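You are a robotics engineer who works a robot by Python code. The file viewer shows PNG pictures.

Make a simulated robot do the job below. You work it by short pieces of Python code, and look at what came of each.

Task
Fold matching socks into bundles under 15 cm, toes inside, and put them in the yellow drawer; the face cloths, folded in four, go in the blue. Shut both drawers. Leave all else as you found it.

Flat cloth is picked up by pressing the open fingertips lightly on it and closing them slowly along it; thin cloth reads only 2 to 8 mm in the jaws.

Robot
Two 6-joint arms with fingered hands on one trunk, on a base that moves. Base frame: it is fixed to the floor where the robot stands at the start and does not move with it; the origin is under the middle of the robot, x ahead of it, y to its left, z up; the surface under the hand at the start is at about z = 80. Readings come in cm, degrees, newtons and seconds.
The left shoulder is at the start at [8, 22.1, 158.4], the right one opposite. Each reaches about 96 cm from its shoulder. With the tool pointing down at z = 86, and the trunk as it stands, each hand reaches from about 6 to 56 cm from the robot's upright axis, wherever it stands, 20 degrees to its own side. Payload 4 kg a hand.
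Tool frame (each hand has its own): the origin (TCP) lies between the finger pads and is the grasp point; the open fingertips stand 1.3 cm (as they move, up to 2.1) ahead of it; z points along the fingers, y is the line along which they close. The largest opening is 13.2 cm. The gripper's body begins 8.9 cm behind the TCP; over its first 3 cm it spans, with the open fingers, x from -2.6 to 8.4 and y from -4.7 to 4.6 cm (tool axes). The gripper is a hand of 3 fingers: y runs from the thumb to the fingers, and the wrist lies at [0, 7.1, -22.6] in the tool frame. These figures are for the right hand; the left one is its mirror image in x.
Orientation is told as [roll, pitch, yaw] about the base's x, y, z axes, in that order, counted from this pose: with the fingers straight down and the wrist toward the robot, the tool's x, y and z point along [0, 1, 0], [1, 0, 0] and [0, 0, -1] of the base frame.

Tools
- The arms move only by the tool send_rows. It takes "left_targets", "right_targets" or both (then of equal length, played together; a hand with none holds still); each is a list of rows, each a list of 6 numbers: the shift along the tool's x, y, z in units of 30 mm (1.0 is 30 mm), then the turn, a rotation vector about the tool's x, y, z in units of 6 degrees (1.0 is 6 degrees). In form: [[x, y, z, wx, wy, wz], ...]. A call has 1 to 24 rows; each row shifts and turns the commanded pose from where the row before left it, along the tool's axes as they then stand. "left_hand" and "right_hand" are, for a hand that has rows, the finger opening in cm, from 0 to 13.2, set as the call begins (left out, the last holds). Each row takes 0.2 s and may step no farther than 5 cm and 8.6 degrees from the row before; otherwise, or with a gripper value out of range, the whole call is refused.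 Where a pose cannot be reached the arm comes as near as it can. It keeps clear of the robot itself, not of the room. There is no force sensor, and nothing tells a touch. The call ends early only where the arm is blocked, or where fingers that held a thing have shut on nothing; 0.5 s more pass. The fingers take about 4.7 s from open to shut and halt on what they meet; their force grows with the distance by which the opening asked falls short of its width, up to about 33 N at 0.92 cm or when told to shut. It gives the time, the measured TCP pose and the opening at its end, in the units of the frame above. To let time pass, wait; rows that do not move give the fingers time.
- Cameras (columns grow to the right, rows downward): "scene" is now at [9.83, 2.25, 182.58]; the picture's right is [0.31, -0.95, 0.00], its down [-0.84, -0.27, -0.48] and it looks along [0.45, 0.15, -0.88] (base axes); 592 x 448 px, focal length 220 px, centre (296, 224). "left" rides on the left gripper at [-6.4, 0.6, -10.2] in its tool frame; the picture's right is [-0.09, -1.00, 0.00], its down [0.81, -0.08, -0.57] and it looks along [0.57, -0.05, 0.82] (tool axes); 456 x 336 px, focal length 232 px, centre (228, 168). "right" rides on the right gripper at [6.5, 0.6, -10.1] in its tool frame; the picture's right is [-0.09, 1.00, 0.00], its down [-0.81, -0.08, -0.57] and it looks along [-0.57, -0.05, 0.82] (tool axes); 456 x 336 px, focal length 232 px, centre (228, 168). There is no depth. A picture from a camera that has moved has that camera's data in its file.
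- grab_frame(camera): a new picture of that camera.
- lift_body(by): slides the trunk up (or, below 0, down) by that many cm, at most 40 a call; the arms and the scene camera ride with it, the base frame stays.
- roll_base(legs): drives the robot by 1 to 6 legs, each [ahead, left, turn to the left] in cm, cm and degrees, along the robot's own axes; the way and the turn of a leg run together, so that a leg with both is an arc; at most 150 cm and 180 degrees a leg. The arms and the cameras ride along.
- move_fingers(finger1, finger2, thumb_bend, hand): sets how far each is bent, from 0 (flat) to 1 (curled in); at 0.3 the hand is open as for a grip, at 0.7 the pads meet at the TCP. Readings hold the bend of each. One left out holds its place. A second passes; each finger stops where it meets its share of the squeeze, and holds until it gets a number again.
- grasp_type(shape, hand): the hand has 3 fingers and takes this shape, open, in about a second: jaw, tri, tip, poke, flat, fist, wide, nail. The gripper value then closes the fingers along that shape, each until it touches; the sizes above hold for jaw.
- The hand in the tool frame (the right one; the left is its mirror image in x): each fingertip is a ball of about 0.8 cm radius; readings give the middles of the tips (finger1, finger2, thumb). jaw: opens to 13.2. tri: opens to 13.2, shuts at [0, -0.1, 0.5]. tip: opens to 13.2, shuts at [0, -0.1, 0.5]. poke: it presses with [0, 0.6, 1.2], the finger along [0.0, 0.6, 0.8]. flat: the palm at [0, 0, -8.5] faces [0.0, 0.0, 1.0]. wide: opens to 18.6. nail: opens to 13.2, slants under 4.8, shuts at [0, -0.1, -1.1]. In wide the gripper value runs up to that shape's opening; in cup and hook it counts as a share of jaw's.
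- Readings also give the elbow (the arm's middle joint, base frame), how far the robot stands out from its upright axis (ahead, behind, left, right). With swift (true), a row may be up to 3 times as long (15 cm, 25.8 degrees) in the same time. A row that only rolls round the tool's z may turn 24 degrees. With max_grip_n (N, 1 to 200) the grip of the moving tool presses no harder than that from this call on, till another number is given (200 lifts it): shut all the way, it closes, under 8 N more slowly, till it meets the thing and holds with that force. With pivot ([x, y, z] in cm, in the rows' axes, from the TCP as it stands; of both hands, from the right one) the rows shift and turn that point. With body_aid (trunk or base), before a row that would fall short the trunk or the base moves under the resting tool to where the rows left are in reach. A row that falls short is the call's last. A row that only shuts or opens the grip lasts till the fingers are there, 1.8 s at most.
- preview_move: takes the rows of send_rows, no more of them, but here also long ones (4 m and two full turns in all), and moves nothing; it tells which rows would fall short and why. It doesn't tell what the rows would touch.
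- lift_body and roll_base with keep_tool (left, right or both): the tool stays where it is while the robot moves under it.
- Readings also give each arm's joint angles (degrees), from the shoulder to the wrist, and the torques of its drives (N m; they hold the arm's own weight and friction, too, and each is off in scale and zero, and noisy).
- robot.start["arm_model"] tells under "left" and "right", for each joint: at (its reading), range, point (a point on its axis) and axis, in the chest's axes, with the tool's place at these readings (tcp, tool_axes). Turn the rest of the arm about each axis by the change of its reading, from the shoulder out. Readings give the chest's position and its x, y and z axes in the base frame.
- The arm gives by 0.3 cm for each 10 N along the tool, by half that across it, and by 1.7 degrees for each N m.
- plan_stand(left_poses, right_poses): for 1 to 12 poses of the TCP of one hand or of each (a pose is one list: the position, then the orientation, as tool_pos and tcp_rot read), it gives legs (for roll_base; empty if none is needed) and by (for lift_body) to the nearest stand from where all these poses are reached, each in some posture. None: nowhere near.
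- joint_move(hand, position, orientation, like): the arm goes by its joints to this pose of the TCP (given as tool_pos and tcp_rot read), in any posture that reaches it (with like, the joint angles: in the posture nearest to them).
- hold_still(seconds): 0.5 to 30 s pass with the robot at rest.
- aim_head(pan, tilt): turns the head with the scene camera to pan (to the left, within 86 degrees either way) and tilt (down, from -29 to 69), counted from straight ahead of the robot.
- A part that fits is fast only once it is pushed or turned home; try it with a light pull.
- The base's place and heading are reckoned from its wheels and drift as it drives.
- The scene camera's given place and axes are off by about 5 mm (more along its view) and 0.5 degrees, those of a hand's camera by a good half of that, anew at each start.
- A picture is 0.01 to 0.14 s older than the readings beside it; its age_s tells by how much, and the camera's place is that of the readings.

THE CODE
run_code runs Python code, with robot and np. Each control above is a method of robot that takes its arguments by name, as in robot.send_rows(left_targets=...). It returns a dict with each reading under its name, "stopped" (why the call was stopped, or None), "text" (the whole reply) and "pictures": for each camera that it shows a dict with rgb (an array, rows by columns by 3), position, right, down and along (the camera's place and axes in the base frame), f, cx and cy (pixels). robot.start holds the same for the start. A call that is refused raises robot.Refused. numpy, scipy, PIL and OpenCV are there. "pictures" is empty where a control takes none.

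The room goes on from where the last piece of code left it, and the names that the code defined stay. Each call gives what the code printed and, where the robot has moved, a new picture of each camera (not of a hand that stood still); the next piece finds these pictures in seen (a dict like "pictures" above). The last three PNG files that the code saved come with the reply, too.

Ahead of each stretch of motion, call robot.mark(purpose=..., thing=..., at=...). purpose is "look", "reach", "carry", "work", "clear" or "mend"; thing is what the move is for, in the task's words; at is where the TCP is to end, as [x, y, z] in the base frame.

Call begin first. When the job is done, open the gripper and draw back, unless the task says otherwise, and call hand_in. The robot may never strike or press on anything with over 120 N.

Request:
begin()

```text
The code runs in /workdir/runs/start0.
time: 0.0
left_tool_pos: [51.18, 43.11, 91.26]
left_tcp_rot: [-0.1, 0.1, -0.1]
left_opening: 13.2
left_shape: jaw
left_bend: [0.3, 0.3, 0.3]
left_fingertips: [[-1.24, 7.45, 0.49], [1.23, 7.39, 0.53], [0.03, -7.47, 0.35]]
left_joint angles: [22.7, 31.9, 0.0, 39.5, -15.1, -108.4, -22.8]
left_joint torques: [1.9, 21.75, 1.55, 6.23, -0.27, -0.36, -0.1]
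left_elbow: [29.2, 31.0, 128.6]
right_tool_pos: [41.45, -1.98, 89.5]
right_tcp_rot: [-0.1, 0.2, 0.1]
right_opening: 13.2
right_shape: jaw
right_bend: [0.3, 0.3, 0.3]
right_fingertips: [[1.19, 7.34, 0.46], [-1.22, 7.36, 0.51], [-0.08, -7.53, 0.39]]
right_joint angles: [-26.4, 13.2, 0.0, 65.2, 18.2, -114.2, 28.5]
right_joint torques: [0.58, 13.06, 0.46, 7.2, 0.09, -0.49, -0.16]
right_elbow: [19.0, -16.6, 122.8]
trunk travel left (down, up): [-83.7, 0.3]
robot x, y, heading: [-0.04, -0.11, 0.0]
stands out: [65.0, 29.0, 48.0, 32.0]
chest position: [0.41, 0.17, 158.4]
chest axes: [[1.0, 0.0, -0.0026], [0.0, 1.0, -0.001], [0.0026, 0.001, 1.0]]
head pan, tilt: [17.9, 61.4]
at 0 s; pictures: scene, right, left
```

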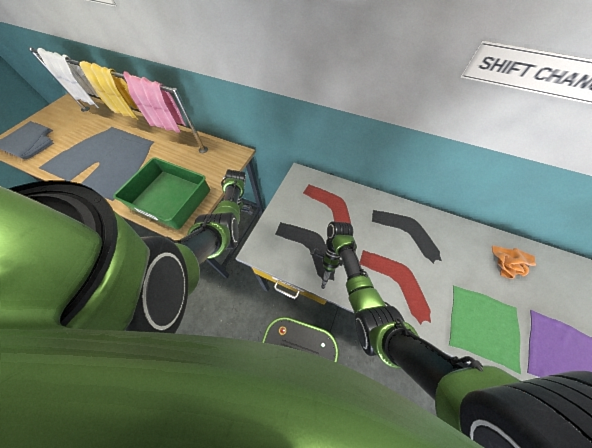

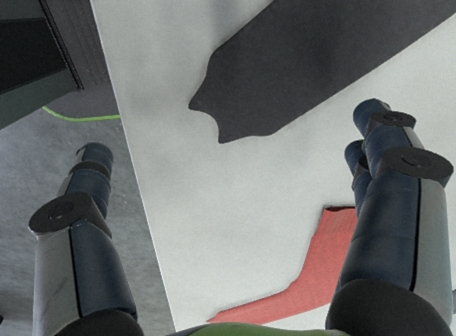

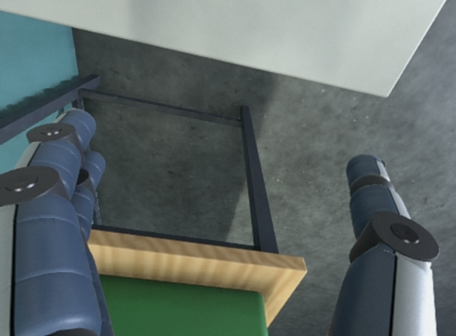

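```python
from PIL import Image
import json
print(robot.start.keys())
for k,v in robot.start.items():
    if k not in('pictures','text'): print(k,v)
P=robot.start['pictures']
for k,p in P.items():
    print(k,{a:b for a,b in p.items() if a!='rgb'})
def up(p,name,s=3,box=None):
    im=Image.fromarray(np.asarray(p['rgb']).astype(np.uint8))
    if box: im=im.crop(box)
    im=im.resize((im.width*s,im.height*s),Image.BICUBIC); im.save(name)
up(P['scene'],'s0.png',3)
```

```text
dict_keys(['stopped', 'text', 'time', 'left_tool_pos', 'left_tcp_rot', 'left_opening', 'left_shape', 'left_bend', 'left_fingertips', 'left_joint angles', 'left_joint torques', 'left_elbow', 'right_tool_pos', 'right_tcp_rot', 'right_opening', 'right_shape', 'right_bend', 'right_fingertips', 'right_joint angles', 'right_joint torques', 'right_elbow', 'trunk travel left (down, up)', 'robot x, y, heading', 'stands out', 'chest position', 'chest axes', 'head pan, tilt', 'pictures', 'arm_model'])
stopped None
time 0.0
left_tool_pos [51.18, 43.11, 91.26]
left_tcp_rot [-0.1, 0.1, -0.1]
left_opening 13.2
left_shape jaw
left_bend [0.3, 0.3, 0.3]
left_fingertips [[-1.24, 7.45, 0.49], [1.23, 7.39, 0.53], [0.03, -7.47, 0.35]]
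left_joint angles [22.7, 31.9, 0.0, 39.5, -15.1, -108.4, -22.8]
left_joint torques [1.9, 21.75, 1.55, 6.23, -0.27, -0.36, -0.1]
left_elbow [29.2, 31.0, 128.6]
right_tool_pos [41.45, -1.98, 89.5]
right_tcp_rot [-0.1, 0.2, 0.1]
right_opening 13.2
right_shape jaw
right_bend [0.3, 0.3, 0.3]
right_fingertips [[1.19, 7.34, 0.46], [-1.22, 7.36, 0.51], [-0.08, -7.53, 0.39]]
right_joint angles [-26.4, 13.2, 0.0, 65.2, 18.2, -114.2, 28.5]
right_joint torques [0.58, 13.06, 0.46, 7.2, 0.09, -0.49, -0.16]
right_elbow [19.0, -16.6, 122.8]
trunk travel left (down, up) [-83.7, 0.3]
robot x, y, heading [-0.04, -0.11, 0.0]
stands out [65.0, 29.0, 48.0, 32.0]
chest position [0.41, 0.17, 158.4]
chest axes [[1.0, 0.0, -0.0026], [0.0, 1.0, -0.001], [0.0026, 0.001, 1.0]]
head pan, tilt [17.9, 61.4]
arm_model {'left': {'at': [22.75, 31.85, 0.0, 39.46, -15.15, -108.38, -22.79], 'range': [[-107.0, 107.0], [-66.0, 124.0], [0.0, 0.0], [2.0, 147.0], [-164.0, 164.0], [-115.0, 115.0], [-172.0, 172.0]], 'point': [[7.56, 21.91, 10.42], [7.59, 21.92, 0.06], [13.09, 24.22, -9.48], [28.89, 30.85, -29.73], [37.35, 34.39, -36.8], [57.68, 42.92, -44.19], [53.2, 42.92, -49.57]], 'axis': [[-0.0026, -0.001, 1.0], [0.3867, -0.9222, 0.0], [0.0, 0.0, 0.0], [0.3867, -0.9222, 0.0], [-0.8745, -0.3666, 0.3177], [0.2967, -0.9223, -0.2477], [0.64, -0.0005, 0.7684]], 'slides': [False, False, False, False, False, False, False], 'tcp': [50.69, 42.92, -66.78], 'tool_axes': [[0.001, 1.0, -0.0001], [1.0, -0.001, 0.0037], [0.0037, -0.0002, -1.0]]}, 'right': {'at': [-26.41, 13.21, 0.0, 65.18, 18.24, -114.24, 28.48], 'range': [[-107.0, 107.0], [-66.0, 124.0], [0.0, 0.0], [2.0, 147.0], [-164.0, 164.0], [-115.0, 115.0], [-172.0, 172.0]], 'point': [[7.56, -22.26, 10.37], [7.59, -22.25, 0.01], [9.92, -21.09, -10.93], [18.66, -16.76,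 -35.59], [27.59, -12.32, -41.49], [48.01, -2.18, -46.1], [43.52, -2.18, -51.48]], 'axis': [[0.0026, 0.001, -1.0], [0.4449, -0.8956, 0.0002], [0.0, 0.0, 0.0], [0.4449, -0.8956, 0.0002], [0.8778, 0.436, -0.1985], [0.3669, -0.8783, -0.3065], [-0.6412, 0.0, -0.7674]], 'slides': [False, False, False, False, False, False, False], 'tcp': [40.99, -2.17, -68.68], 'tool_axes': [[-0.0011, 1.0, 0.0009], [1.0, 0.0011, 0.0021], [0.0021, 0.0009, -1.0]]}}
scene {'position': array([  9.83,   2.25, 182.58]), 'right': array([ 3.070e-01, -9.517e-01,  2.000e-04]), 'down': array([-0.8366, -0.27  , -0.4767]), 'along': array([ 0.4537,  0.1462, -0.8791]), 'f': 219.6, 'cx': 296.0, 'cy': 224.0, 'age_s': 0.045}
right {'position': array([42.12,  4.41, 99.63]), 'right': array([ 0.9958, -0.0915, -0.0024]), 'down': array([-0.0734, -0.8146,  0.5752]), 'along': array([-0.0546, -0.5727, -0.818 ]), 'f': 232.1, 'cx': 228.0, 'cy': 168.0, 'age_s': 0.029}
left {'position': array([ 51.84,  36.75, 101.48]), 'right': array([-9.958e-01, -9.180e-02,  7.000e-04]), 'down': array([-0.0747,  0.8153,  0.5742]), 'along': array([-0.0533,  0.5717, -0.8188]), 'f': 232.1, 'cx': 228.0, 'cy': 168.0, 'age_s': 0.024}
at 0 s; pictures: s0.png
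```

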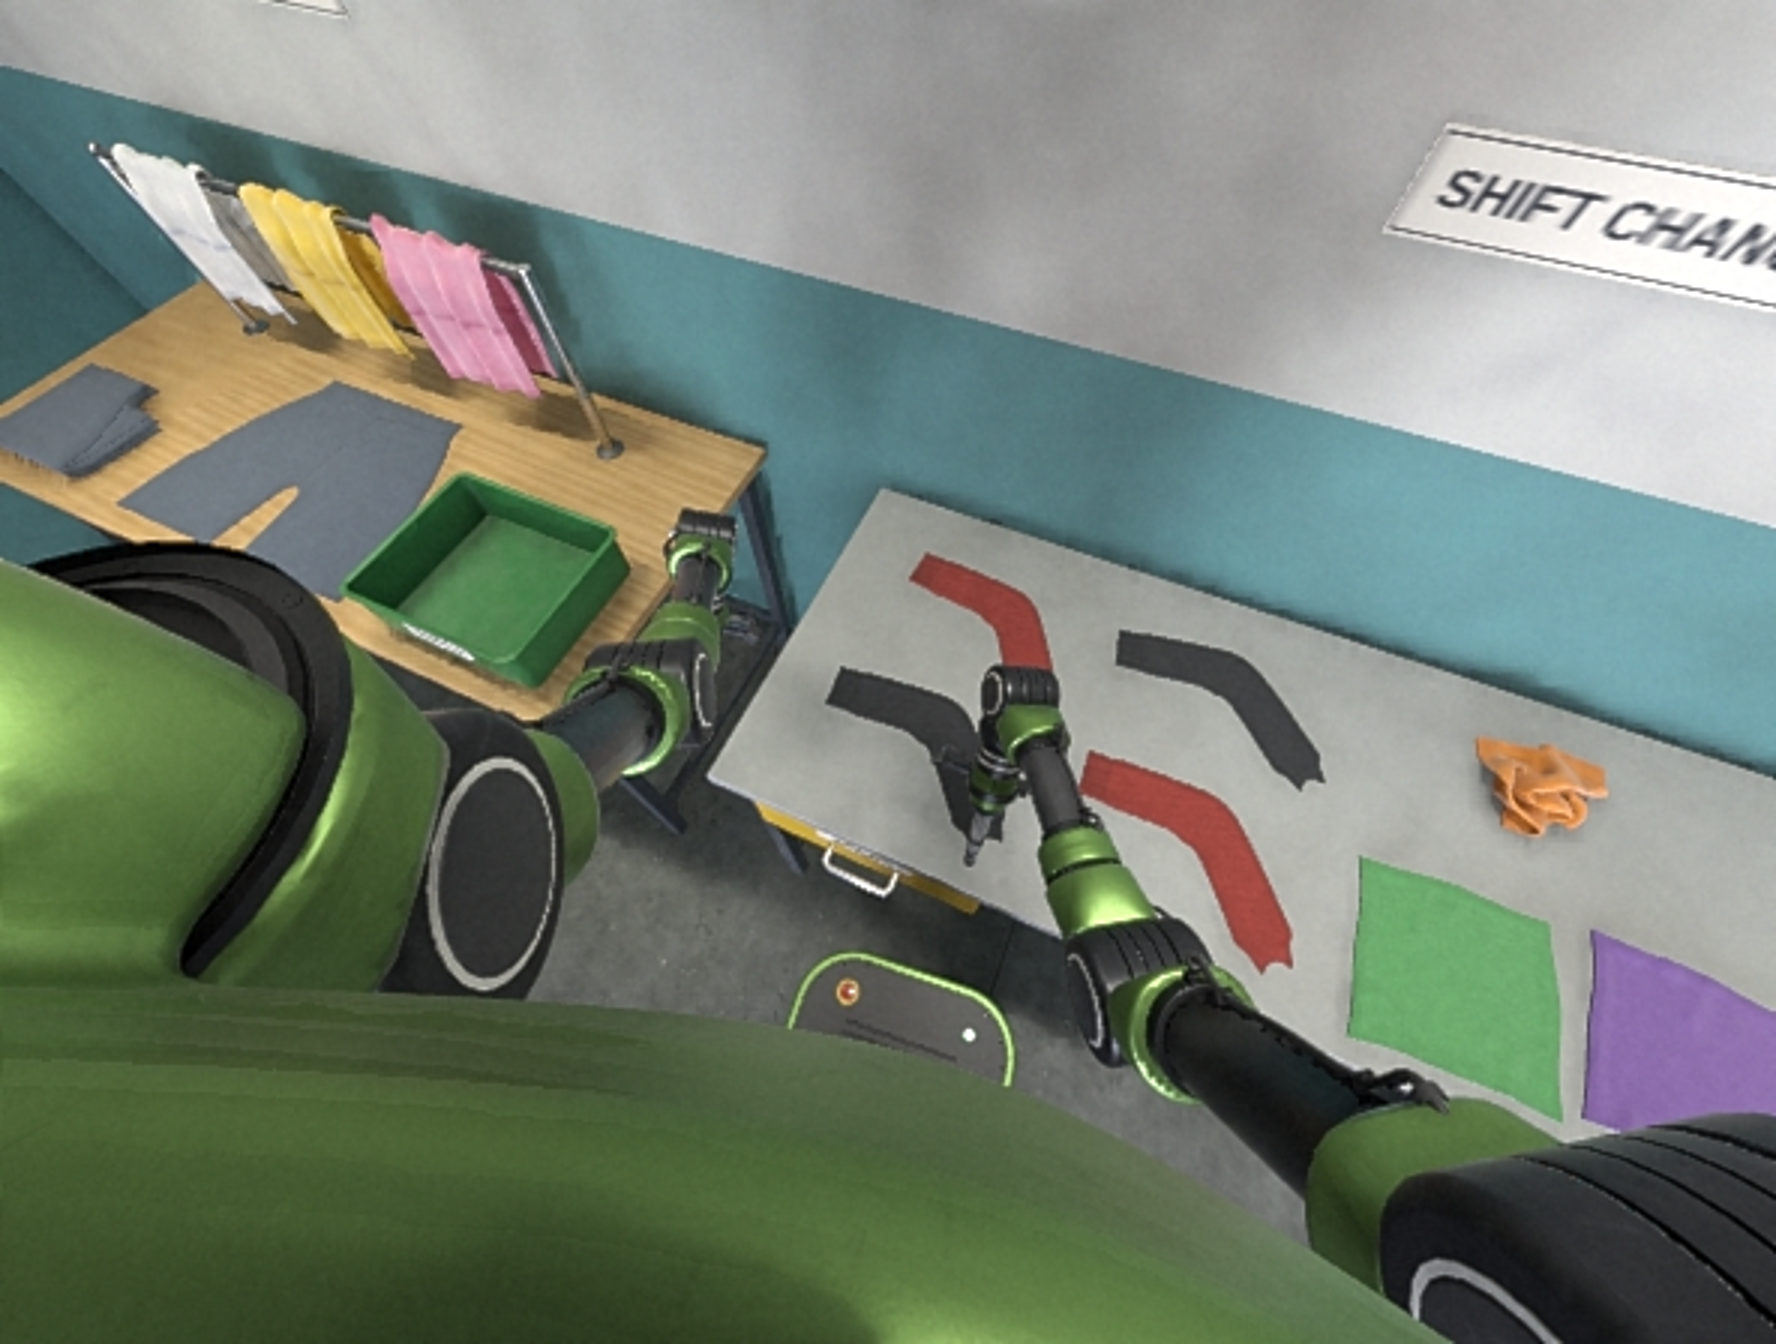

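```python
robot.mark(purpose="look", thing="table with socks, face cloths and drawers", at=[41.45,-1.98,89.5])
r=robot.aim_head(pan=-40,tilt=56)
print(r['text'])
S1=r['pictures'].get('scene') or robot.grab_frame(camera='scene')['pictures']['scene']
up(S1,'s1.png',3)
S0=P['scene']
```

```text
time: 1.7
left_tool_pos: [51.19, 43.15, 91.28]
left_tcp_rot: [-0.2, 0.2, -0.1]
left_opening: 13.2
left_shape: jaw
left_bend: [0.3, 0.3, 0.3]
left_fingertips: [[-1.24, 7.45, 0.49], [1.23, 7.39, 0.53], [0.03, -7.47, 0.35]]
left_joint angles: [22.8, 32.0, 0.0, 39.2, -15.1, -108.4, -22.8]
left_joint torques: [1.61, 21.63, 1.31, 6.33, -0.27, -0.39, -0.13]
left_elbow: [29.3, 31.0, 128.6]
right_tool_pos: [41.47, -1.98, 89.47]
right_tcp_rot: [-0.1, 0.2, 0.1]
right_opening: 13.2
right_shape: jaw
right_bend: [0.3, 0.3, 0.3]
right_fingertips: [[1.19, 7.34, 0.46], [-1.22, 7.36, 0.51], [-0.08, -7.53, 0.39]]
right_joint angles: [-26.4, 13.3, 0.0, 65.0, 18.2, -114.2, 28.5]
right_joint torques: [0.51, 13.33, 0.38, 7.43, 0.08, -0.51, -0.14]
right_elbow: [19.0, -16.6, 122.8]
trunk travel left (down, up): [-83.7, 0.3]
robot x, y, heading: [-0.04, -0.11, 0.0]
stands out: [65.0, 29.0, 48.0, 32.0]
chest position: [0.42, 0.17, 158.4]
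chest axes: [[1.0, 0.0, -0.0026], [0.0, 1.0, -0.001], [0.0026, 0.001, 1.0]]
head pan, tilt: [-40.0, 56.0]
at 2 s; pictures: scene, s1.png
```

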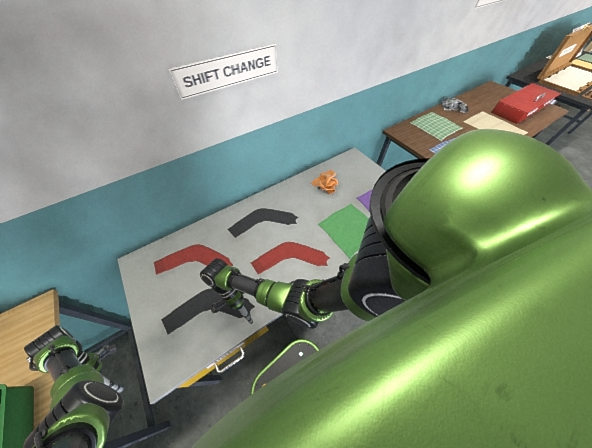

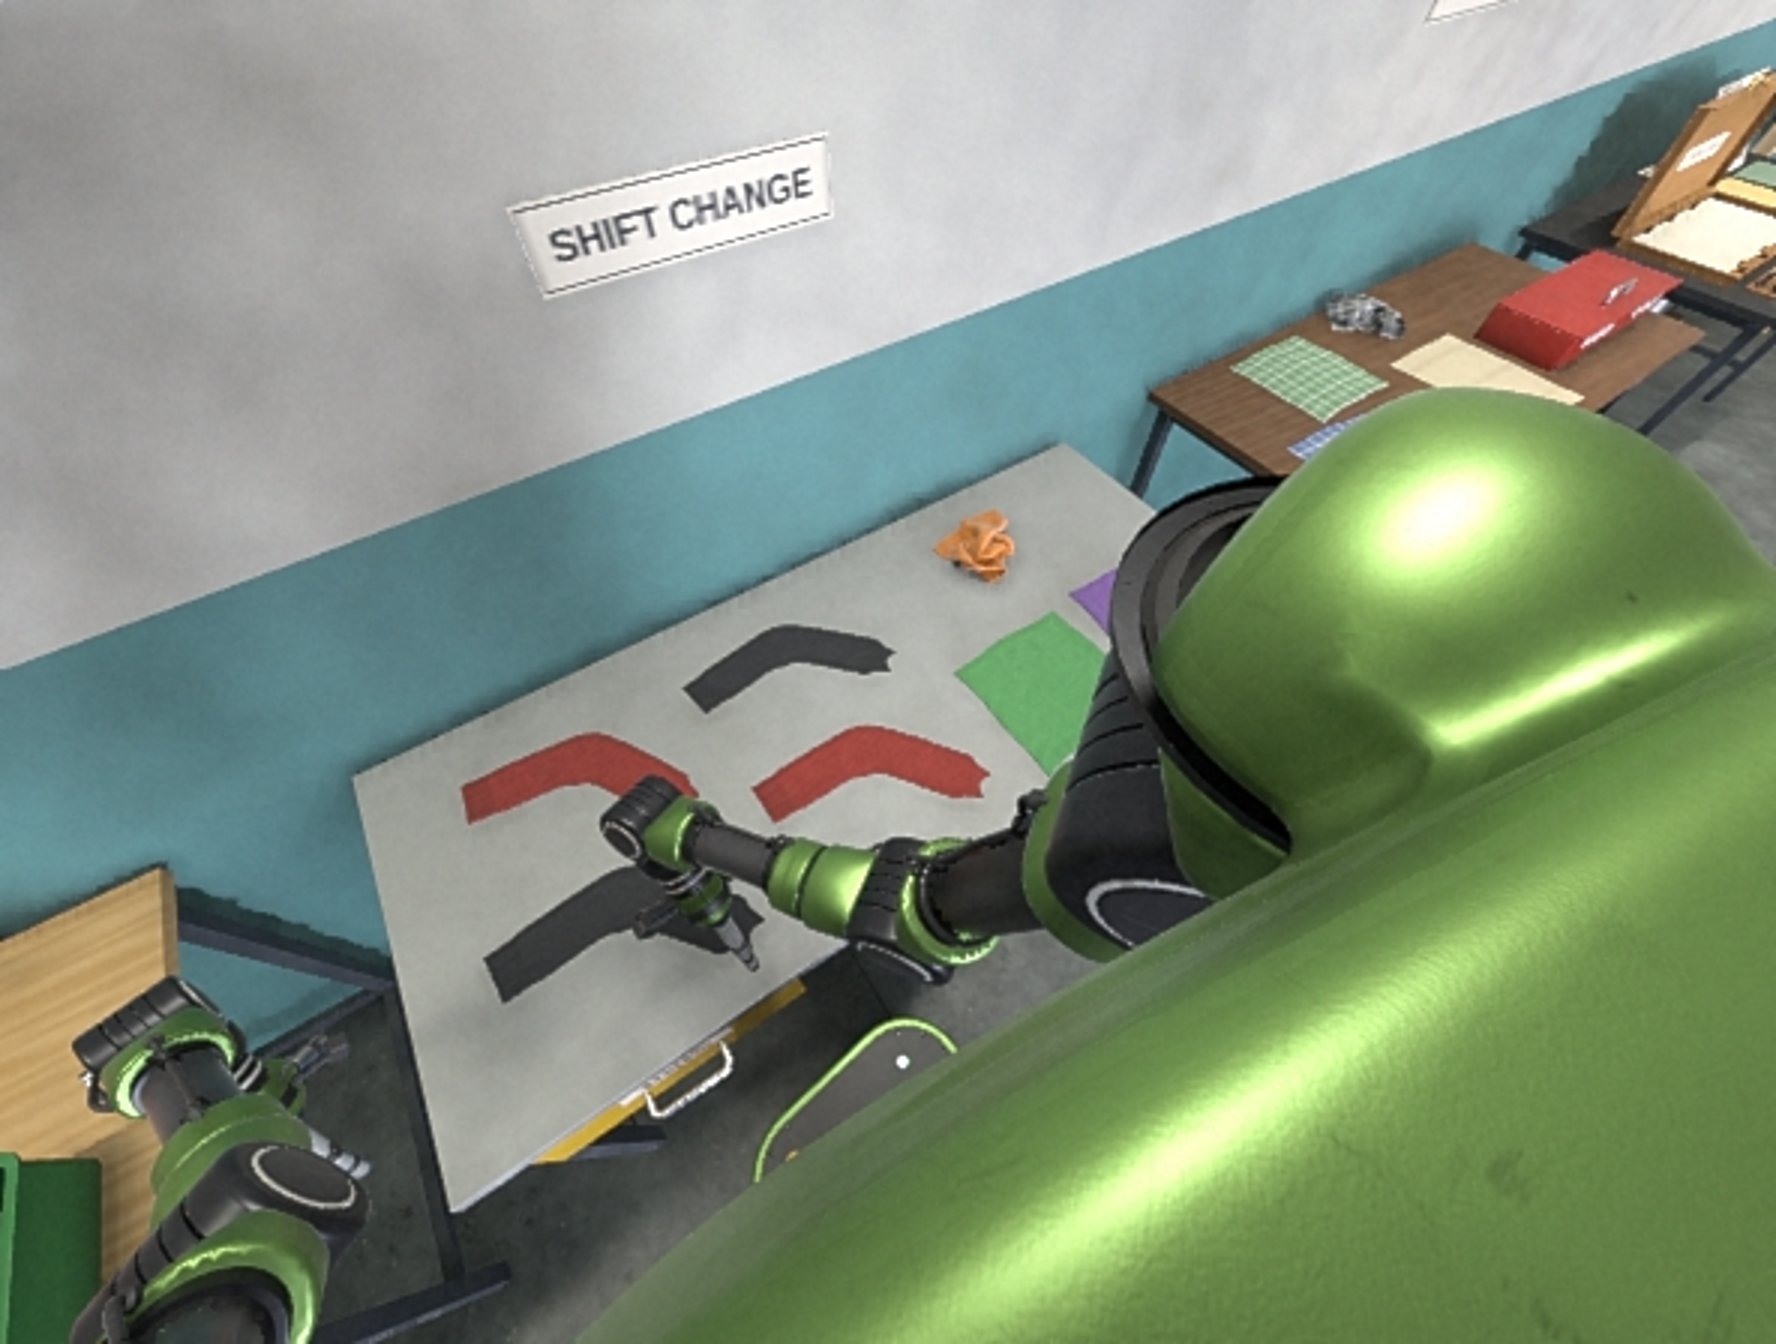

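```python
import cv2
from PIL import ImageDraw
def ray(p,u,v):
    d=np.array(p['along'])+np.array(p['right'])*(u-p['cx'])/p['f']+np.array(p['down'])*(v-p['cy'])/p['f']
    return np.array(p['position'],float),d/np.linalg.norm(d)
def onz(p,u,v,z=80):
    o,d=ray(p,u,v); return o+d*(z-o[2])/d[2]
def proj(p,X):
    X=np.asarray(X,float)-np.array(p['position']); w=X@np.array(p['along'])
    return np.stack([p['cx']+p['f']*(X@np.array(p['right']))/w,p['cy']+p['f']*(X@np.array(p['down']))/w],-1)
def tri(obs):
    A=np.zeros((3,3));b=np.zeros(3)
    rs=[ray(*o) for o in obs]
    for o,d in rs:
        M=np.eye(3)-np.outer(d,d);A+=M;b+=M@o
    X=np.linalg.solve(A,b)
    return X,[round(float(np.linalg.norm(np.cross(X-o,d))),2) for o,d in rs]
def top(p,name,xr=(20,100),yr=(-110,40),z=80,s=10,grid=10,pts=None,gam=1.0,ret=False):
    xs=xr[1]-(np.arange(int((xr[1]-xr[0])*s))+.5)/s; ys=yr[1]-(np.arange(int((yr[1]-yr[0])*s))+.5)/s
    X,Y=np.meshgrid(xs,ys,indexing='ij'); W=np.stack([X,Y,np.full_like(X,z)],-1)
    uv=proj(p,W).astype(np.float32)
    beh=((W-np.array(p['position']))@np.array(p['along']))<=0; uv[beh]=-10
    a=cv2.remap(np.asarray(p['rgb']).astype(np.uint8),uv[...,0]-.5,uv[...,1]-.5,cv2.INTER_CUBIC)
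    if ret: return a,X,Y
    if gam!=1: a=(255*(a/255.)**gam).astype(np.uint8)
    im=Image.fromarray(a); d=ImageDraw.Draw(im,'RGBA')
    for x in np.arange(np.ceil(xr[0]/grid)*grid,xr[1]+.01,grid):
        v=(xr[1]-x)*s; d.line([(0,v),(im.width,v)],fill=(0,0,255,70)); d.text((2,v+1),f'{x:g}',fill=(0,0,255,255))
    for y in np.arange(np.ceil(yr[0]/grid)*grid,yr[1]+.01,grid):
        u=(yr[1]-y)*s; d.line([(u,0),(u,im.height)],fill=(0,0,255,70)); d.text((u+2,2),f'{y:g}',fill=(0,0,255,255))
    for q in (pts if pts is not None else []):
        u=(yr[1]-q[1])*s;v=(xr[1]-q[0])*s; d.ellipse([u-3,v-3,u+3,v+3],fill=(255,255,0,255))
    im.save(name)
top(S0,'t0.png');top(S1,'t1.png')
top(P['right'],'t2.png',xr=(25,65),yr=(-40,20),s=20,grid=5)
```

```text
at 2 s; pictures: t0.png, t1.png, t2.png
```

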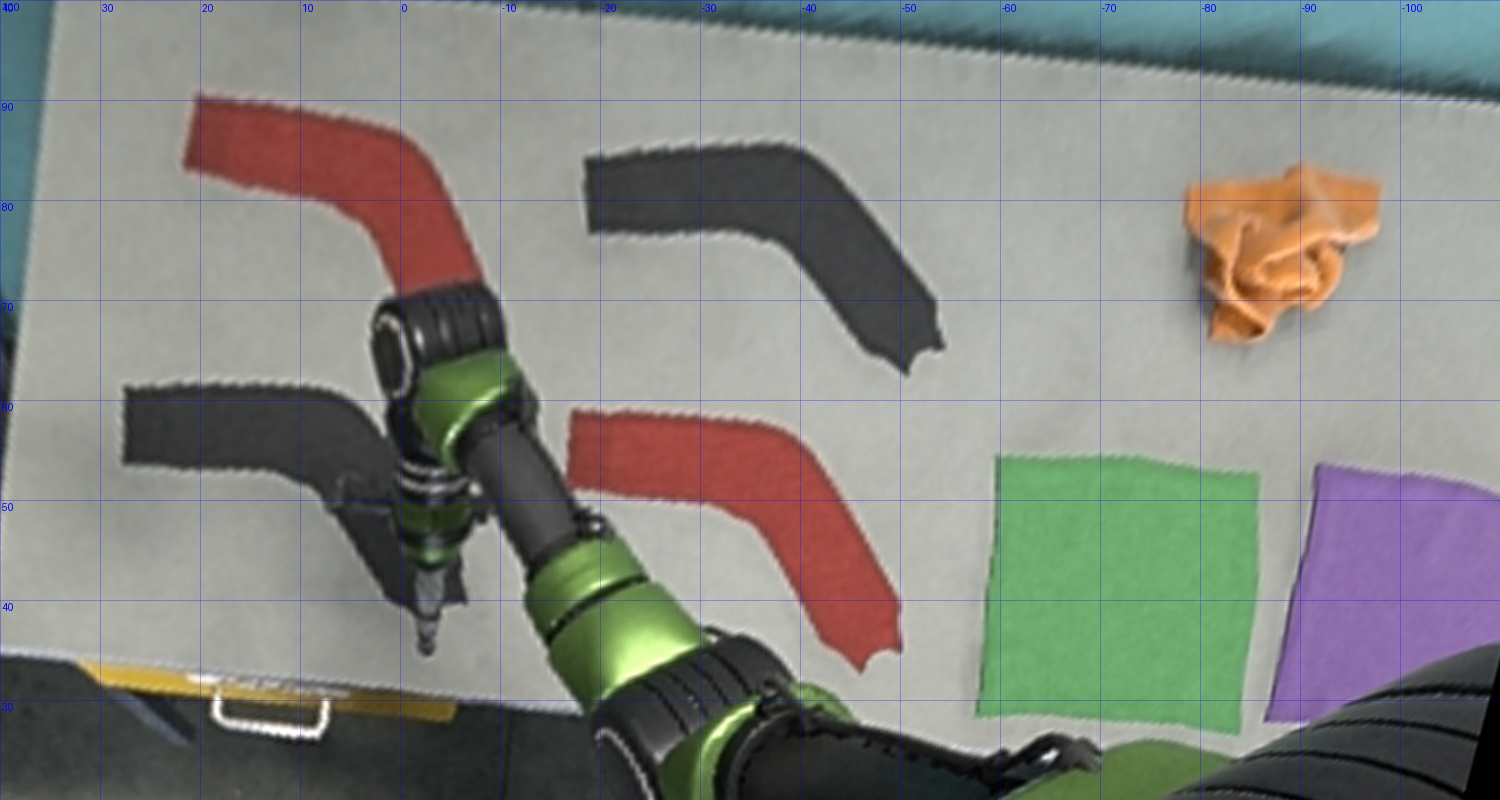

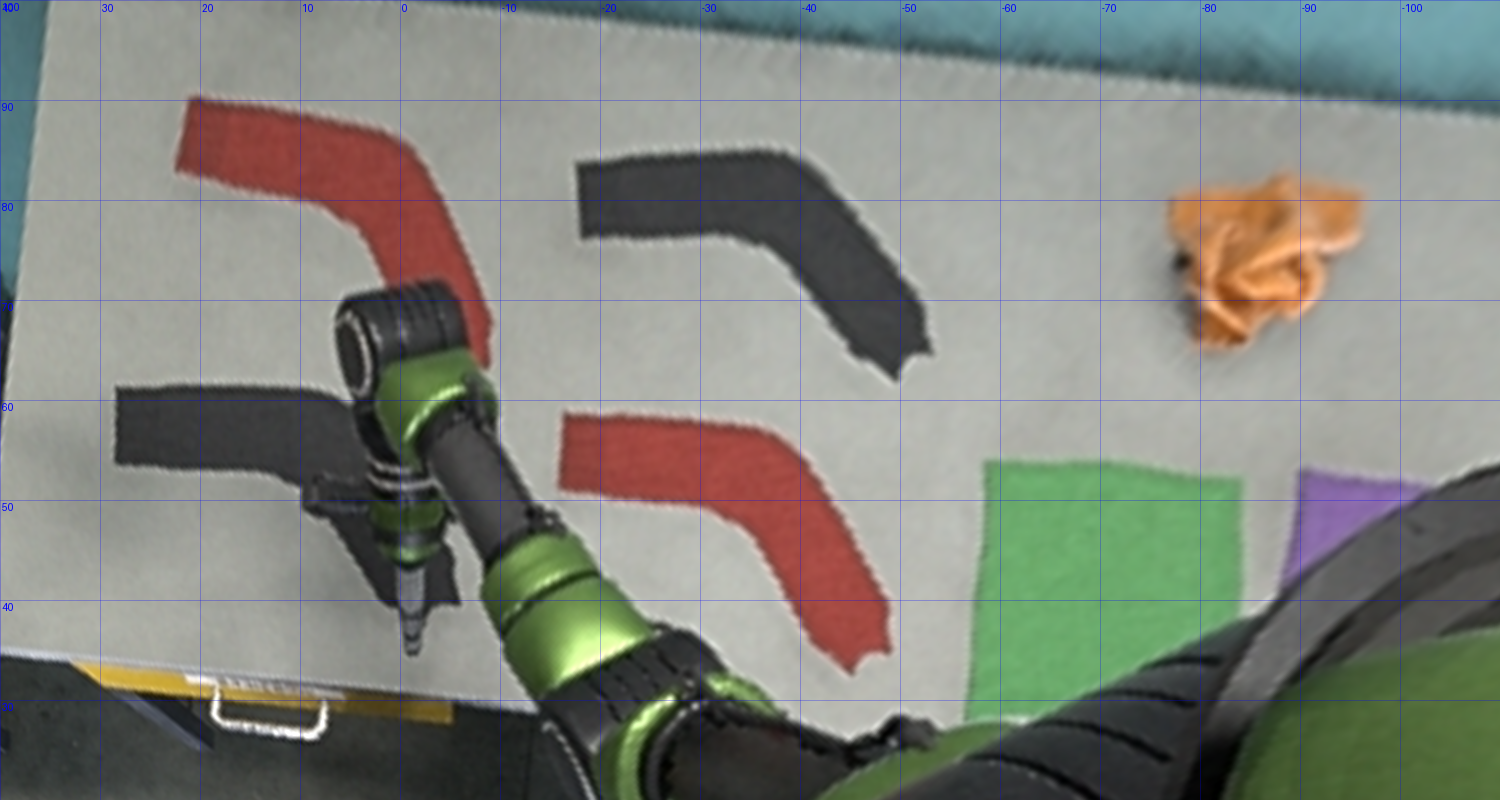

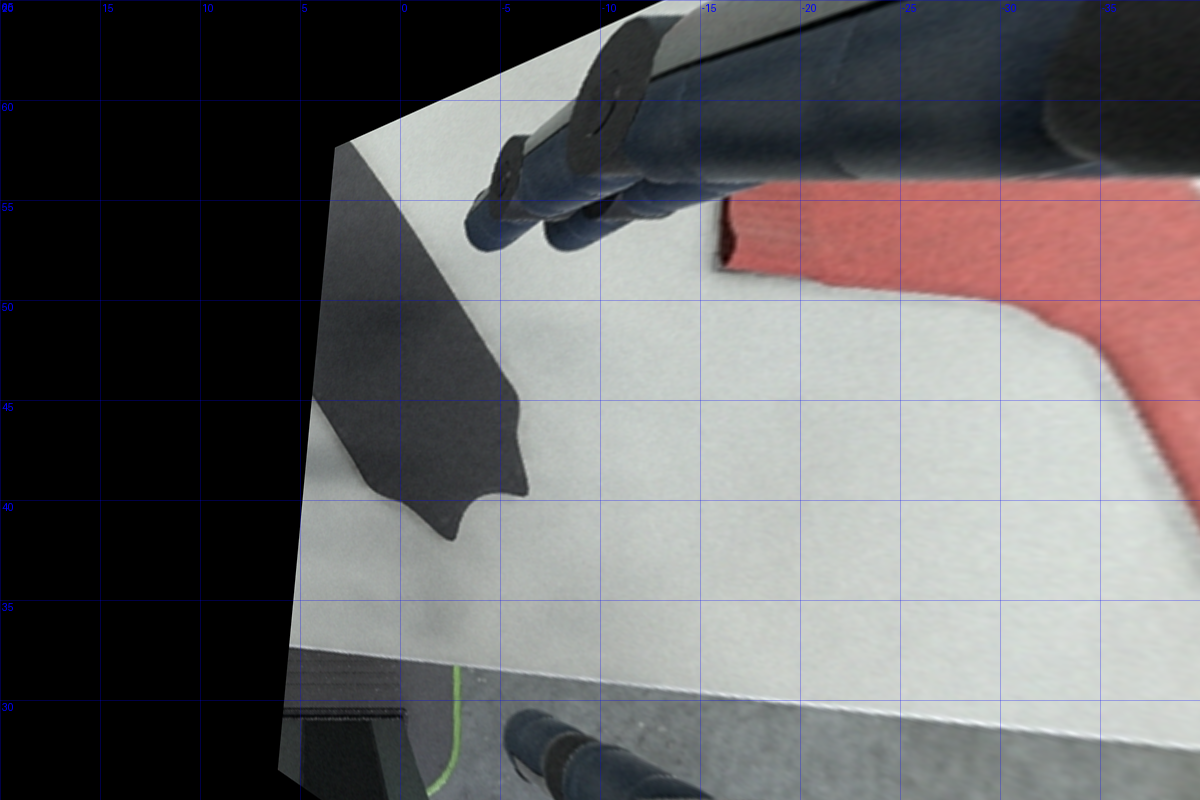

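```python
from scipy.spatial.transform import Rotation as Rot
from scipy.optimize import least_squares
AM=robot.start['arm_model']
R0=np.array([[0,1,0],[1,0,0],[0,0,-1.]]).T
def Rof(rpy): return Rot.from_euler('xyz',rpy,degrees=True).as_matrix()@R0
def rpyof(R): return Rot.from_matrix(R@R0.T).as_euler('xyz',degrees=True)
def fk(h,q):
    m=AM[h];R=np.eye(3);t=np.zeros(3);pts=[]
    for i in range(7):
        a=np.array(m['axis'][i]);p=np.array(m['point'][i]);pts.append(R@p+t)
        if np.linalg.norm(a)<.5: continue
        Ri=Rot.from_rotvec(a/np.linalg.norm(a)*np.radians(q[i]-m['at'][i])).as_matrix()
        t=t+R@(p-Ri@p);R=R@Ri
    return R@np.array(m['tcp'])+t,R@np.array(m['tool_axes']).T,pts
IDX=[0,1,3,4,5,6]
def ik(h,pos,R,chest,q0):
    # chest=(x,y,z,heading)
    Rc=Rot.from_euler('z',chest[3],degrees=True).as_matrix()
    pl=Rc.T@(np.array(pos,float)-np.array(chest[:3]));Rl=Rc.T@R
    lo=np.array(AM[h]['range'])[IDX,0];hi=np.array(AM[h]['range'])[IDX,1]
    def f(x):
        q=np.zeros(7);q[IDX]=x;p,Rr,_=fk(h,q)
        return np.r_[p-pl,20*Rot.from_matrix(Rr@Rl.T).as_rotvec()]
    s=least_squares(f,np.clip(np.array(q0,float)[IDX],lo+.1,hi-.1),bounds=(lo,hi),xtol=1e-5,ftol=1e-6,max_nfev=60)
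    q=np.zeros(7);q[IDX]=s.x
    return q,float(np.linalg.norm(s.fun))
import time
t0=time.time()
for h,y in(('right',-22),('left',22)):
  for cz in(158,140,125):
    q=np.array(AM[h]['at'])
    for sg in(-1,1):
      q=np.array(AM[h]['at']);out=[]
      for yaw in range(0,181,30):
        q,e=ik(h,[55,y,81.5],Rof([0,0,sg*yaw]),(0,0,cz,0),q); out.append((sg*yaw,np.round(q[IDX]).astype(int).tolist(),round(e,1)))
      if h=='right': print(h,cz,out)
print(time.time()-t0)
up(S0,'a.png',8,(230,250,350,330));up(S0,'b.png',10,(480,235,550,290));up(S1,'c.png',6,(130,300,330,448))
```

```text
right 158 [(0, [0, 38, 12, 0, -84, 0], 3.2), (-30, [3, 38, 12, 17, -82, 19], 2.8), (-60, [6, 37, 12, 32, -75, 38], 1.7), (-90, [8, 36, 12, 45, -64, 55], 0.0), (-120, [8, 39, 2, 60, -45, 66], 1.7), (-150, [6, 38, 2, 68, -26, 85], 3.3), (-180, [0, 37, 2, 8, -5, 172], 4.1)]
right 158 [(0, [0, 38, 12, 0, -84, 0], 3.2), (30, [-4, 38, 12, -17, -82, -19], 2.8), (60, [-7, 37, 12, -32, -75, -37], 1.7), (90, [-9, 36, 12, -45, -64, -55], 0.1), (120, [-9, 39, 2, -60, -45, -66], 1.6), (150, [-6, 38, 2, -68, -26, -85], 3.3), (180, [0, 37, 2, -8, -5, -172], 4.1)]
right 140 [(0, [0, 49, 17, 0, -115, 0], 4.4), (-30, [3, 24, 62, 20, -115, 34], 4.3), (-60, [7, 21, 72, 35, -115, 62], 0.0), (-90, [8, 15, 80, 40, -99, 87], 0.0), (-120, [8, 9, 88, 37, -81, 112], 0.0), (-150, [5, 5, 93, 24, -65, 142], 0.0), (-180, [2, 3, 95, 7, -58, 172], 1.9)]
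right 140 [(0, [0, 49, 17, 0, -115, 0], 4.4), (30, [-3, 25, 62, -20, -115, -34], 4.3), (60, [-7, 21, 71, -34, -115, -61], 0.0), (90, [-9, 15, 80, -40, -99, -87], 0.0), (120, [-8, 9, 88, -37, -82, -111], 0.0), (150, [-5, 5, 93, -24, -66, -141], 0.0), (180, [-3, 3, 95, -7, -58, -172], 1.7)]
right 125 [(0, [0, 6, 105, 0, -115, 0], 14.5), (-30, [2, 10, 103, 27, -115, 47], 12.3), (-60, [6, 15, 100, 42, -115, 80], 7.0), (-90, [8, 19, 100, 45, -115, 104], 0.7), (-120, [8, 14, 107, 37, -101, 126], 0.0), (-150, [5, 10, 112, 21, -88, 151], 0.0), (-180, [2, 8, 114, 5, -82, 172], 2.7)]
right 125 [(0, [0, 6, 105, 0, -115, 0], 14.5), (30, [-3, 10, 103, -26, -115, -46], 12.3), (60, [-6, 15, 100, -42, -115, -79], 7.1), (90, [-9, 19, 100, -45, -115, -103], 0.8), (120, [-8, 14, 107, -37, -101, -126], 0.0), (150, [-5, 10, 112, -22, -88, -151], 0.0), (180, [-3, 8, 114, -6, -83, -172], 2.5)]
1.1085634231567383
at 2 s; pictures: a.png, b.png, c.png
```

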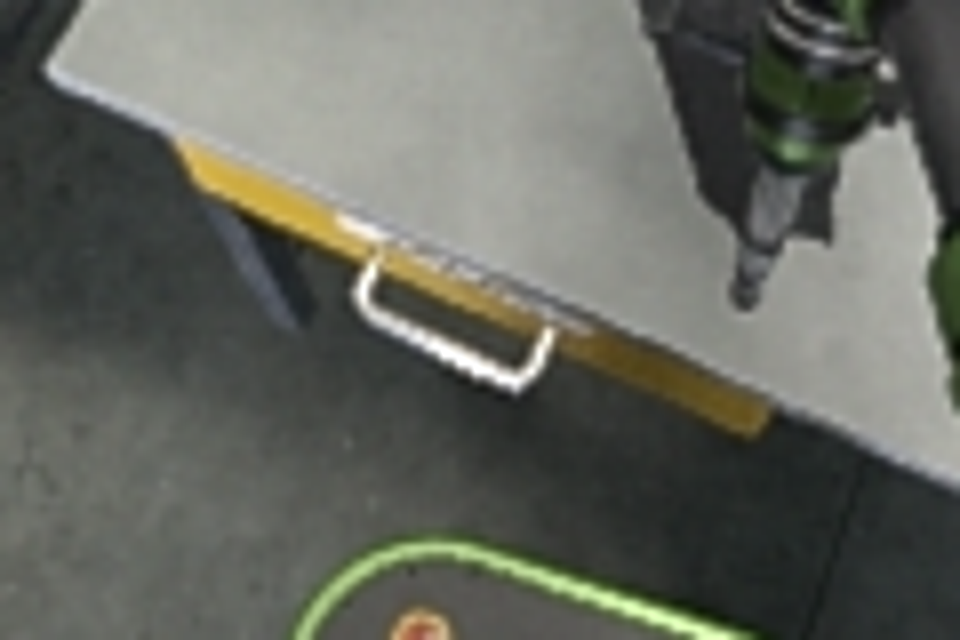

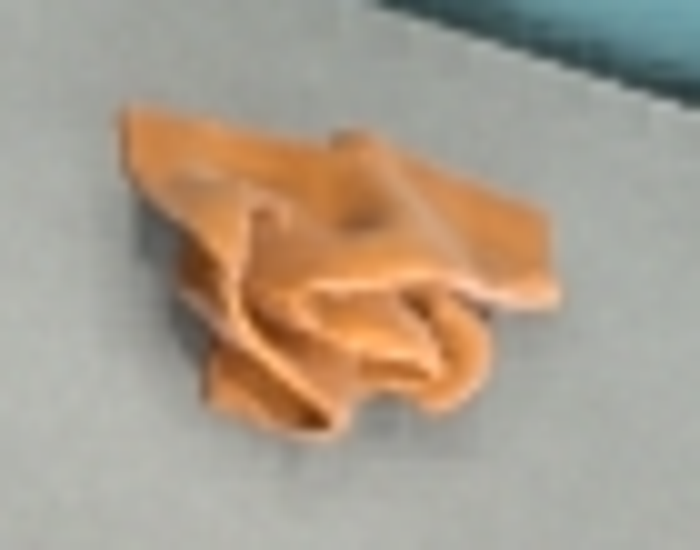

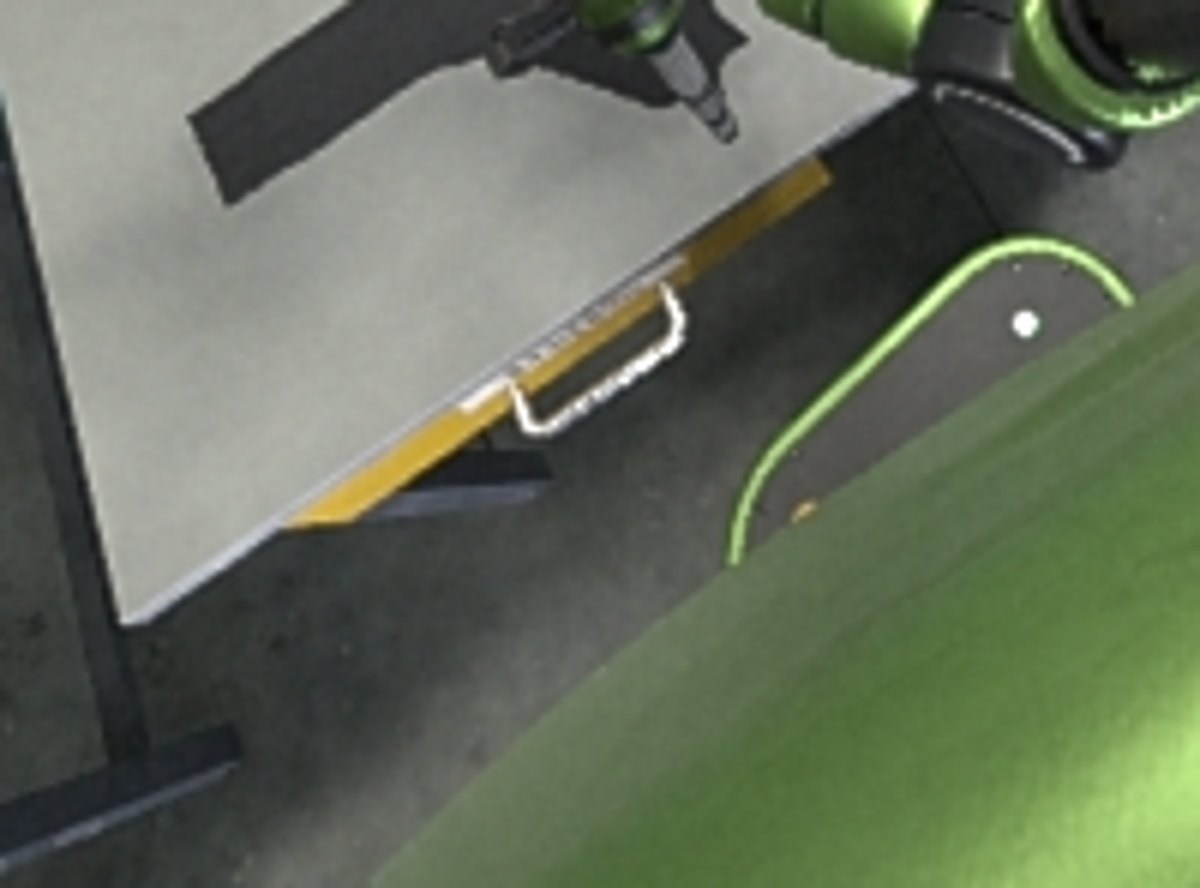

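```python
for z in(20,25,30): print('base front',z,onz(S0,290,318,z).round(1),onz(S0,264,340,z).round(1),onz(S0,338,358,z).round(1))
print('edge',onz(S0,236.3,258.5).round(1),onz(S0,350,311).round(1),onz(S1,151,404).round(1),onz(S1,280,314).round(1), onz(S1,118,258.5).round(1),onz(S1,353,148).round(1))
keys={'left':[((86,18),79),((55,-19.5),85),((80.7,-21),93),((57.5,25),89)],
      'right':[((67,-5.5),-155),((37,-45.5),-150),((66.5,-49.5),-141),((42,-2.5),-148)]}
def margin(h,q):
    rg=np.array(AM[h]['range'])[IDX];x=q[IDX];return np.minimum(x-rg[:,0],rg[:,1]-x).min()
for bx in(8,12,15):
  for by in(-4,-8):
    for cz in(135,128,122):
        out=[]
        for h in keys:
            for (x,y),yaw in keys[h]:
                q0=[0,20,0,70,40*(1 if yaw<0 else -1),-80,-yaw] if h=='right' else [0,20,0,70,40,-80,-yaw]
                best=None
                for s5 in(1,-1):
                    q0[4]=40*s5
                    q,e=ik(h,[x,y,81.8],Rof([0,0,yaw]),(bx,by,cz,-5.7),q0)
                    if best is None or e<best[1]-.01: best=(q,e)
                q,e=best
                out.append(f'{e:.1f}/{margin(h,q):.0f}')
        print(bx,by,cz,out)
```

```text
base front 20 [22.9 10.7 20. ] [ 5.1 22.7 20. ] [ 10.1 -25.6  20. ]
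base front 25 [22.5 10.5 25. ] [ 5.2 22.1 25. ] [ 10.1 -24.8  25. ]
base front 30 [22.1 10.2 30. ] [ 5.4 21.4 30. ] [ 10.1 -23.9  30. ]
edge [35.5 41.2 80. ] [ 28.8 -16.5  80. ] [35.3 42.2 80. ] [ 29.7 -12.9  80. ] [104.1  34.2  80. ] [  86.9 -124.9   80. ]
8 -4 135 ['3.0/10', '0.0/34', '14.9/0', '0.5/0', '1.0/0', '0.0/17', '0.0/32', '4.3/0']
8 -4 128 ['1.2/10', '0.0/25', '16.6/0', '3.4/0', '1.3/0', '0.0/7', '0.0/23', '4.8/0']
8 -4 122 ['0.1/10', '0.0/17', '18.0/0', '5.7/0', '1.6/0', '0.4/0', '0.0/17', '5.2/0']
8 -8 135 ['3.3/10', '0.0/31', '15.7/0', '1.4/0', '2.1/0', '0.0/21', '0.0/33', '5.7/0']
8 -8 128 ['1.6/10', '0.0/22', '17.7/0', '4.4/0', '2.5/0', '0.0/11', '0.0/24', '6.3/0']
8 -8 122 ['0.5/10', '0.0/14', '19.1/0', '6.7/0', '2.7/0', '0.0/2', '0.0/17', '6.7/0']
12 -4 135 ['0.5/10', '0.0/34', '15.0/0', '1.2/0', '1.5/0', '0.0/13', '0.0/28', '5.3/0']
12 -4 128 ['0.0/13', '0.0/25', '16.9/0', '4.0/0', '1.9/0', '0.0/3', '0.0/20', '5.9/0']
12 -4 122 ['0.0/5', '0.0/17', '18.3/0', '26.8/0', '2.2/0', '1.5/0', '0.0/13', '6.4/0']
12 -8 135 ['0.9/10', '0.0/31', '16.0/0', '2.2/0', '2.7/0', '0.0/18', '0.0/29', '6.8/0']
12 -8 128 ['0.0/13', '0.0/22', '18.1/0', '5.1/0', '3.1/0', '0.0/8', '0.0/21', '7.4/0']
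12 -8 122 ['0.0/4', '0.0/14', '21.3/0', '7.5/0', '3.4/0', '0.5/0', '0.0/13', '7.9/0']
15 -4 135 ['0.0/18', '0.0/35', '15.2/0', '1.6/0', '2.0/0', '0.0/10', '0.0/26', '6.1/0']
15 -4 128 ['0.0/8', '0.0/25', '17.2/0', '4.4/0', '2.3/0', '0.0/0', '0.0/17', '6.7/0']
15 -4 122 ['0.0/1', '0.0/17', '20.0/0', '24.8/0', '2.6/0', '2.4/0', '0.0/10', '7.3/0']
15 -8 135 ['0.0/17', '0.0/32', '16.4/0', '2.8/0', '3.2/0', '0.0/14', '0.0/27', '7.6/0']
15 -8 128 ['0.0/6', '0.0/22', '20.3/0', '5.6/0', '3.6/0', '0.0/4', '0.0/18', '8.3/0']
15 -8 122 ['0.3/0', '0.0/14', '21.0/0', '26.1/0', '3.9/0', '1.5/0', '0.0/11', '8.8/0']
at 2 s; pictures: none, as the robot has not moved
```

```python
def Rz(a): return Rot.from_euler('z',a,degrees=True).as_matrix()
def rotax(a,deg):
    a=np.array(a,float);a/=np.linalg.norm(a);t=np.radians(deg);K=np.array([[0,-a[2],a[1]],[a[2],0,-a[0]],[-a[1],a[0],0]])
    return np.eye(3)+np.sin(t)*K+(1-np.cos(t))*K@K
G={}
for h in AM:
    p,R,pts=fk(h,np.zeros(7))
    m=AM[h];Racc=np.eye(3);ax=[]
    for i in range(7):
        a=np.array(m['axis'][i]);ax.append(Racc@a)
        if np.linalg.norm(a)>.5: Racc=Racc@rotax(a,-m['at'][i])
    G[h]=dict(S=pts[1],E=pts[3],W=pts[5],R=R,ax=ax,wt=R.T@(pts[5]-p))
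    print(h,np.round(pts[1],1),np.round(pts[3],1),np.round(pts[5],1),np.round(ax,2).tolist(),np.round(G[h]['wt'],2))
wrap=lambda a:(a+180)%360-180
def sang(a,b,n):
    a=a-n*(a@n);b=b-n*(b@n);return np.degrees(np.arctan2(np.cross(a,b)@n,a@b))
def aik(h,pos,R,chest):
    g=G[h];Rc=Rz(chest[3]);pl=Rc.T@(np.array(pos,float)-np.array(chest[:3]));Rl=Rc.T@R
    W=pl+Rl@g['wt'];d=W-g['S'];ax=g['ax']
    q1=np.degrees(np.arctan2(d[1],d[0]))*np.sign(ax[0][2])
    u=g['E']-g['S'];f=g['W']-g['E'];L1=np.linalg.norm(u);L2=np.linalg.norm(f);D=np.linalg.norm(d)
    slack=L1+L2-D
    c=np.clip((D*D-L1*L1-L2*L2)/(2*L1*L2),-1,1)
    q4=np.degrees(np.arccos(c))-sang(u,f,ax[3])
    w=u+rotax(ax[3],q4)@f;R1=rotax(ax[0],q1)
    q2=sang(w,R1.T@d,ax[1])
    Ra=R1@rotax(ax[1],q2)@rotax(ax[3],q4)
    M=Ra.T@Rl@g['R'].T
    t=M@ax[6];sols=[]
    b=np.degrees(np.arccos(np.clip(t@ax[6],-1,1)))
    for q6 in(-b,b):
        q5=sang(rotax(ax[5],q6)@ax[6],t,ax[4])
        M7=(rotax(ax[4],q5)@rotax(ax[5],q6)).T@M
        q7=sang(ax[5],M7@ax[5],ax[6])
        q=np.array([q1,q2,0,q4,q5,q6,q7]);el=Rc@(g['S']+R1@rotax(ax[1],q2)@u)+np.array(chest[:3])
        sols.append((q,margin(h,q),slack,el))
    return sols
print(aik('left',[51.18,43.11,91.26],Rof([0,0,0]),(.41,.17,158.4,0)))
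print(aik('right',[41.45,-1.98,89.5],Rof([0,0,0]),(.41,.17,158.4,0)))
for bx in(12,15):
  for by in(4,-8,-25):
    for cz in(135,128):
        out=[]
        for h in keys:
            for (x,y),yaw in keys[h]:
                s=aik(h,[x,y,81.8],Rof([0,0,yaw]),(bx,by,cz,-5.7))[0]
                out.append(f'{s[2]:.1f}/{s[0][5]:.0f},{s[0][6]:.0f}')
        print(bx,by,cz,out)
print('foot',onz(S1,221,377,3).round(1),onz(S1,190,383,3).round(1),onz(S0,267,290,3).round(1))
```

```text
left [ 7.6 21.9  0.1] [ 11.5  22.  -37.4] [  7.8  22.  -71.6] [[-0.0, -0.0, 1.0], [-0.0, -1.0, -0.0], [0.0, 0.0, 0.0], [-0.0, -1.0, -0.0], [-0.0, -0.0, 1.0], [0.0, -1.0, -0.0], [-0.0, -0.0, 1.0]] [  0.     7.07 -22.56]
right [  7.6 -22.3   0. ] [ 11.5 -22.2 -37.5] [  7.8 -22.2 -71.7] [[0.0, 0.0, -1.0], [0.0, -1.0, -0.0], [0.0, 0.0, 0.0], [0.0, -1.0, -0.0], [0.0, 0.0, -1.0], [0.0, -1.0, -0.0], [0.0, 0.0, -1.0]] [  0.     7.07 -22.56]
[(array([  22.70366039,   32.93436276,    0.        ,   36.84679993,
        -15.04818965, -107.12349377,  -22.2935187 ]), np.float64(7.876506232128435), np.float64(1.6708359511092397), array([ 29.82307941,  31.21766632, 129.11242024])), (array([ 22.70366039,  32.93436276,   0.        ,  36.84679993,
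       164.95136271, 107.12349377, 157.71108666]), np.float64(-0.9513627069042911), np.float64(1.6708359511092397), array([ 29.82307941,  31.21766632, 129.11242024]))]
[(array([ -26.39138391,   13.53855737,    0.        ,   64.3145811 ,
         18.21747143, -113.84177575,   28.38513558]), np.float64(1.1582242474557347), np.float64(7.3395686015050075), array([ 19.25396087, -16.50420726, 122.88144106])), (array([ -26.39138391,   13.53855737,    0.        ,   64.3145811 ,
       -161.77478427,  113.84177575, -151.60819858]), np.float64(1.1582242474557347), np.float64(7.3395686015050075), array([ 19.25396087, -16.50420726, 122.88144106]))]
12 4 135 ['-0.3/-82,70', '13.0/-74,132', '-4.7/-54,108', '24.4/-111,93', '18.1/-66,168', '27.0/-107,98', '8.3/-87,104', '34.1/-65,-178']
12 4 128 ['2.3/-98,83', '16.3/-84,137', '-2.2/-57,112', '28.5/-120,102', '21.7/-77,170', '31.5/-116,107', '11.3/-96,111', '39.4/-78,-178']
12 -8 135 ['-1.3/-89,62', '19.7/-84,125', '0.7/-64,105', '21.2/-121,79', '14.5/-63,-177', '34.0/-97,105', '14.0/-86,116', '28.6/-70,-159']
12 -8 128 ['1.3/-102,72', '23.5/-93,131', '3.4/-76,115', '25.1/-130,89', '18.0/-74,-178', '39.4/-107,114', '17.3/-94,122', '33.2/-83,-162']
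12 -25 135 ['-5.9/-97,52', '25.6/-98,109', '5.2/-83,101', '12.7/-127,59', '6.0/-56,-159', '38.6/-65,141', '18.4/-78,134', '17.1/-72,-145']
12 -25 128 ['-3.4/-102,55', '29.9/-107,117', '8.1/-92,108', '16.0/-136,68', '9.0/-66,-162', '44.8/-77,147', '22.1/-87,139', '20.7/-82,-150']
15 4 135 ['2.4/-94,79', '14.6/-74,135', '-2.4/-52,108', '26.6/-112,92', '20.4/-67,169', '27.8/-111,94', '10.3/-91,104', '35.4/-64,-172']
15 4 128 ['5.1/-103,87', '18.0/-84,140', '0.2/-60,115', '31.0/-121,102', '24.3/-79,171', '32.4/-119,103', '13.4/-99,111', '41.0/-77,-174']
15 -8 135 ['1.4/-98,68', '21.6/-83,128', '3.1/-70,111', '23.3/-123,77', '16.8/-65,-176', '35.0/-101,99', '16.2/-88,116', '29.8/-71,-154']
15 -8 128 ['4.1/-109,77', '25.6/-93,134', '5.9/-80,119', '27.3/-132,88', '20.3/-76,-176', '40.5/-111,108', '19.7/-97,122', '34.5/-83,-158']
15 -25 135 ['-3.4/-97,51', '27.7/-97,109', '7.8/-86,104', '14.5/-130,57', '8.0/-59,-157', '39.7/-62,138', '20.8/-79,134', '18.1/-73,-142']
15 -25 128 ['-0.8/-101,54', '32.3/-107,118', '10.8/-95,111', '17.9/-139,66', '11.0/-69,-160', '46.2/-74,144', '24.7/-89,140', '21.7/-84,-147']
foot [38.8 35.8  3. ] [49.2 53.2  3. ] [38.2 35.8  3. ]
at 2 s; pictures: none, as the robot has not moved
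```

```python
from scipy.spatial.transform import Slerp
ST={}
CMD={}
def upd(r,sync=False):
    for k,v in r.items():
        if k not in('pictures','text'): ST[k]=v
    if r.get('stopped'): print('STOPPED:',r['stopped'])
    if sync or r.get('stopped'):
        for h in('left','right'): CMD[h]=(np.array(r[h+'_tool_pos'],float),Rof(r[h+'_tcp_rot']))
    return r
def chest(): return (*ST['chest position'],ST['robot x, y, heading'][2])
def show(hs=('left','right')):
    for h in hs:
        print(h,ST[h+'_tool_pos'],ST[h+'_tcp_rot'],'cmd',CMD[h][0].round(2),'open',ST[h+'_opening'],'q',ST[h+'_joint angles'],'tq',ST[h+'_joint torques'],'tips',ST[h+'_fingertips'])
    print('t',ST['time'],'base',ST['robot x, y, heading'],'chest',ST['chest position'])
def pic(c): return robot.grab_frame(camera=c)['pictures'][c]
robot.mark(purpose="reach", thing="far red sock", at=[86,16.5,88])
r=upd(robot.roll_base(legs=[[17,7,-5.7]]),True)
r=upd(robot.aim_head(pan=0,tilt=60),True)
show()
S2=pic('scene'); top(S2,'t0.png',xr=(20,105),yr=(-70,50),s=12)
```

```text
left [72.32, 43.56, 91.28] [-0.2, 0.2, -6.0] cmd [72.32 43.56 91.28] open 13.2 q [22.8, 32.0, 0.0, 39.3, -15.1, -108.4, -22.8] tq [1.86, 22.29, 1.49, 5.89, -0.27, -0.26, -0.1] tips [[-1.24, 7.45, 0.49], [1.23, 7.39, 0.53], [0.03, -7.47, 0.35]]
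right [58.01, -0.33, 89.47] [-0.1, 0.2, -5.9] cmd [58.01 -0.33 89.47] open 13.2 q [-26.4, 13.3, 0.0, 65.0, 18.2, -114.2, 28.5] tq [0.33, 13.7, 0.2, 7.0, 0.11, -0.43, -0.16] tips [[1.19, 7.34, 0.46], [-1.22, 7.36, 0.51], [-0.08, -7.53, 0.39]]
t 5.8 base [16.56, 5.65, -6.0] chest [17.4, 6.05, 158.4]
at 6 s; pictures: scene, right, left, t0.png
```

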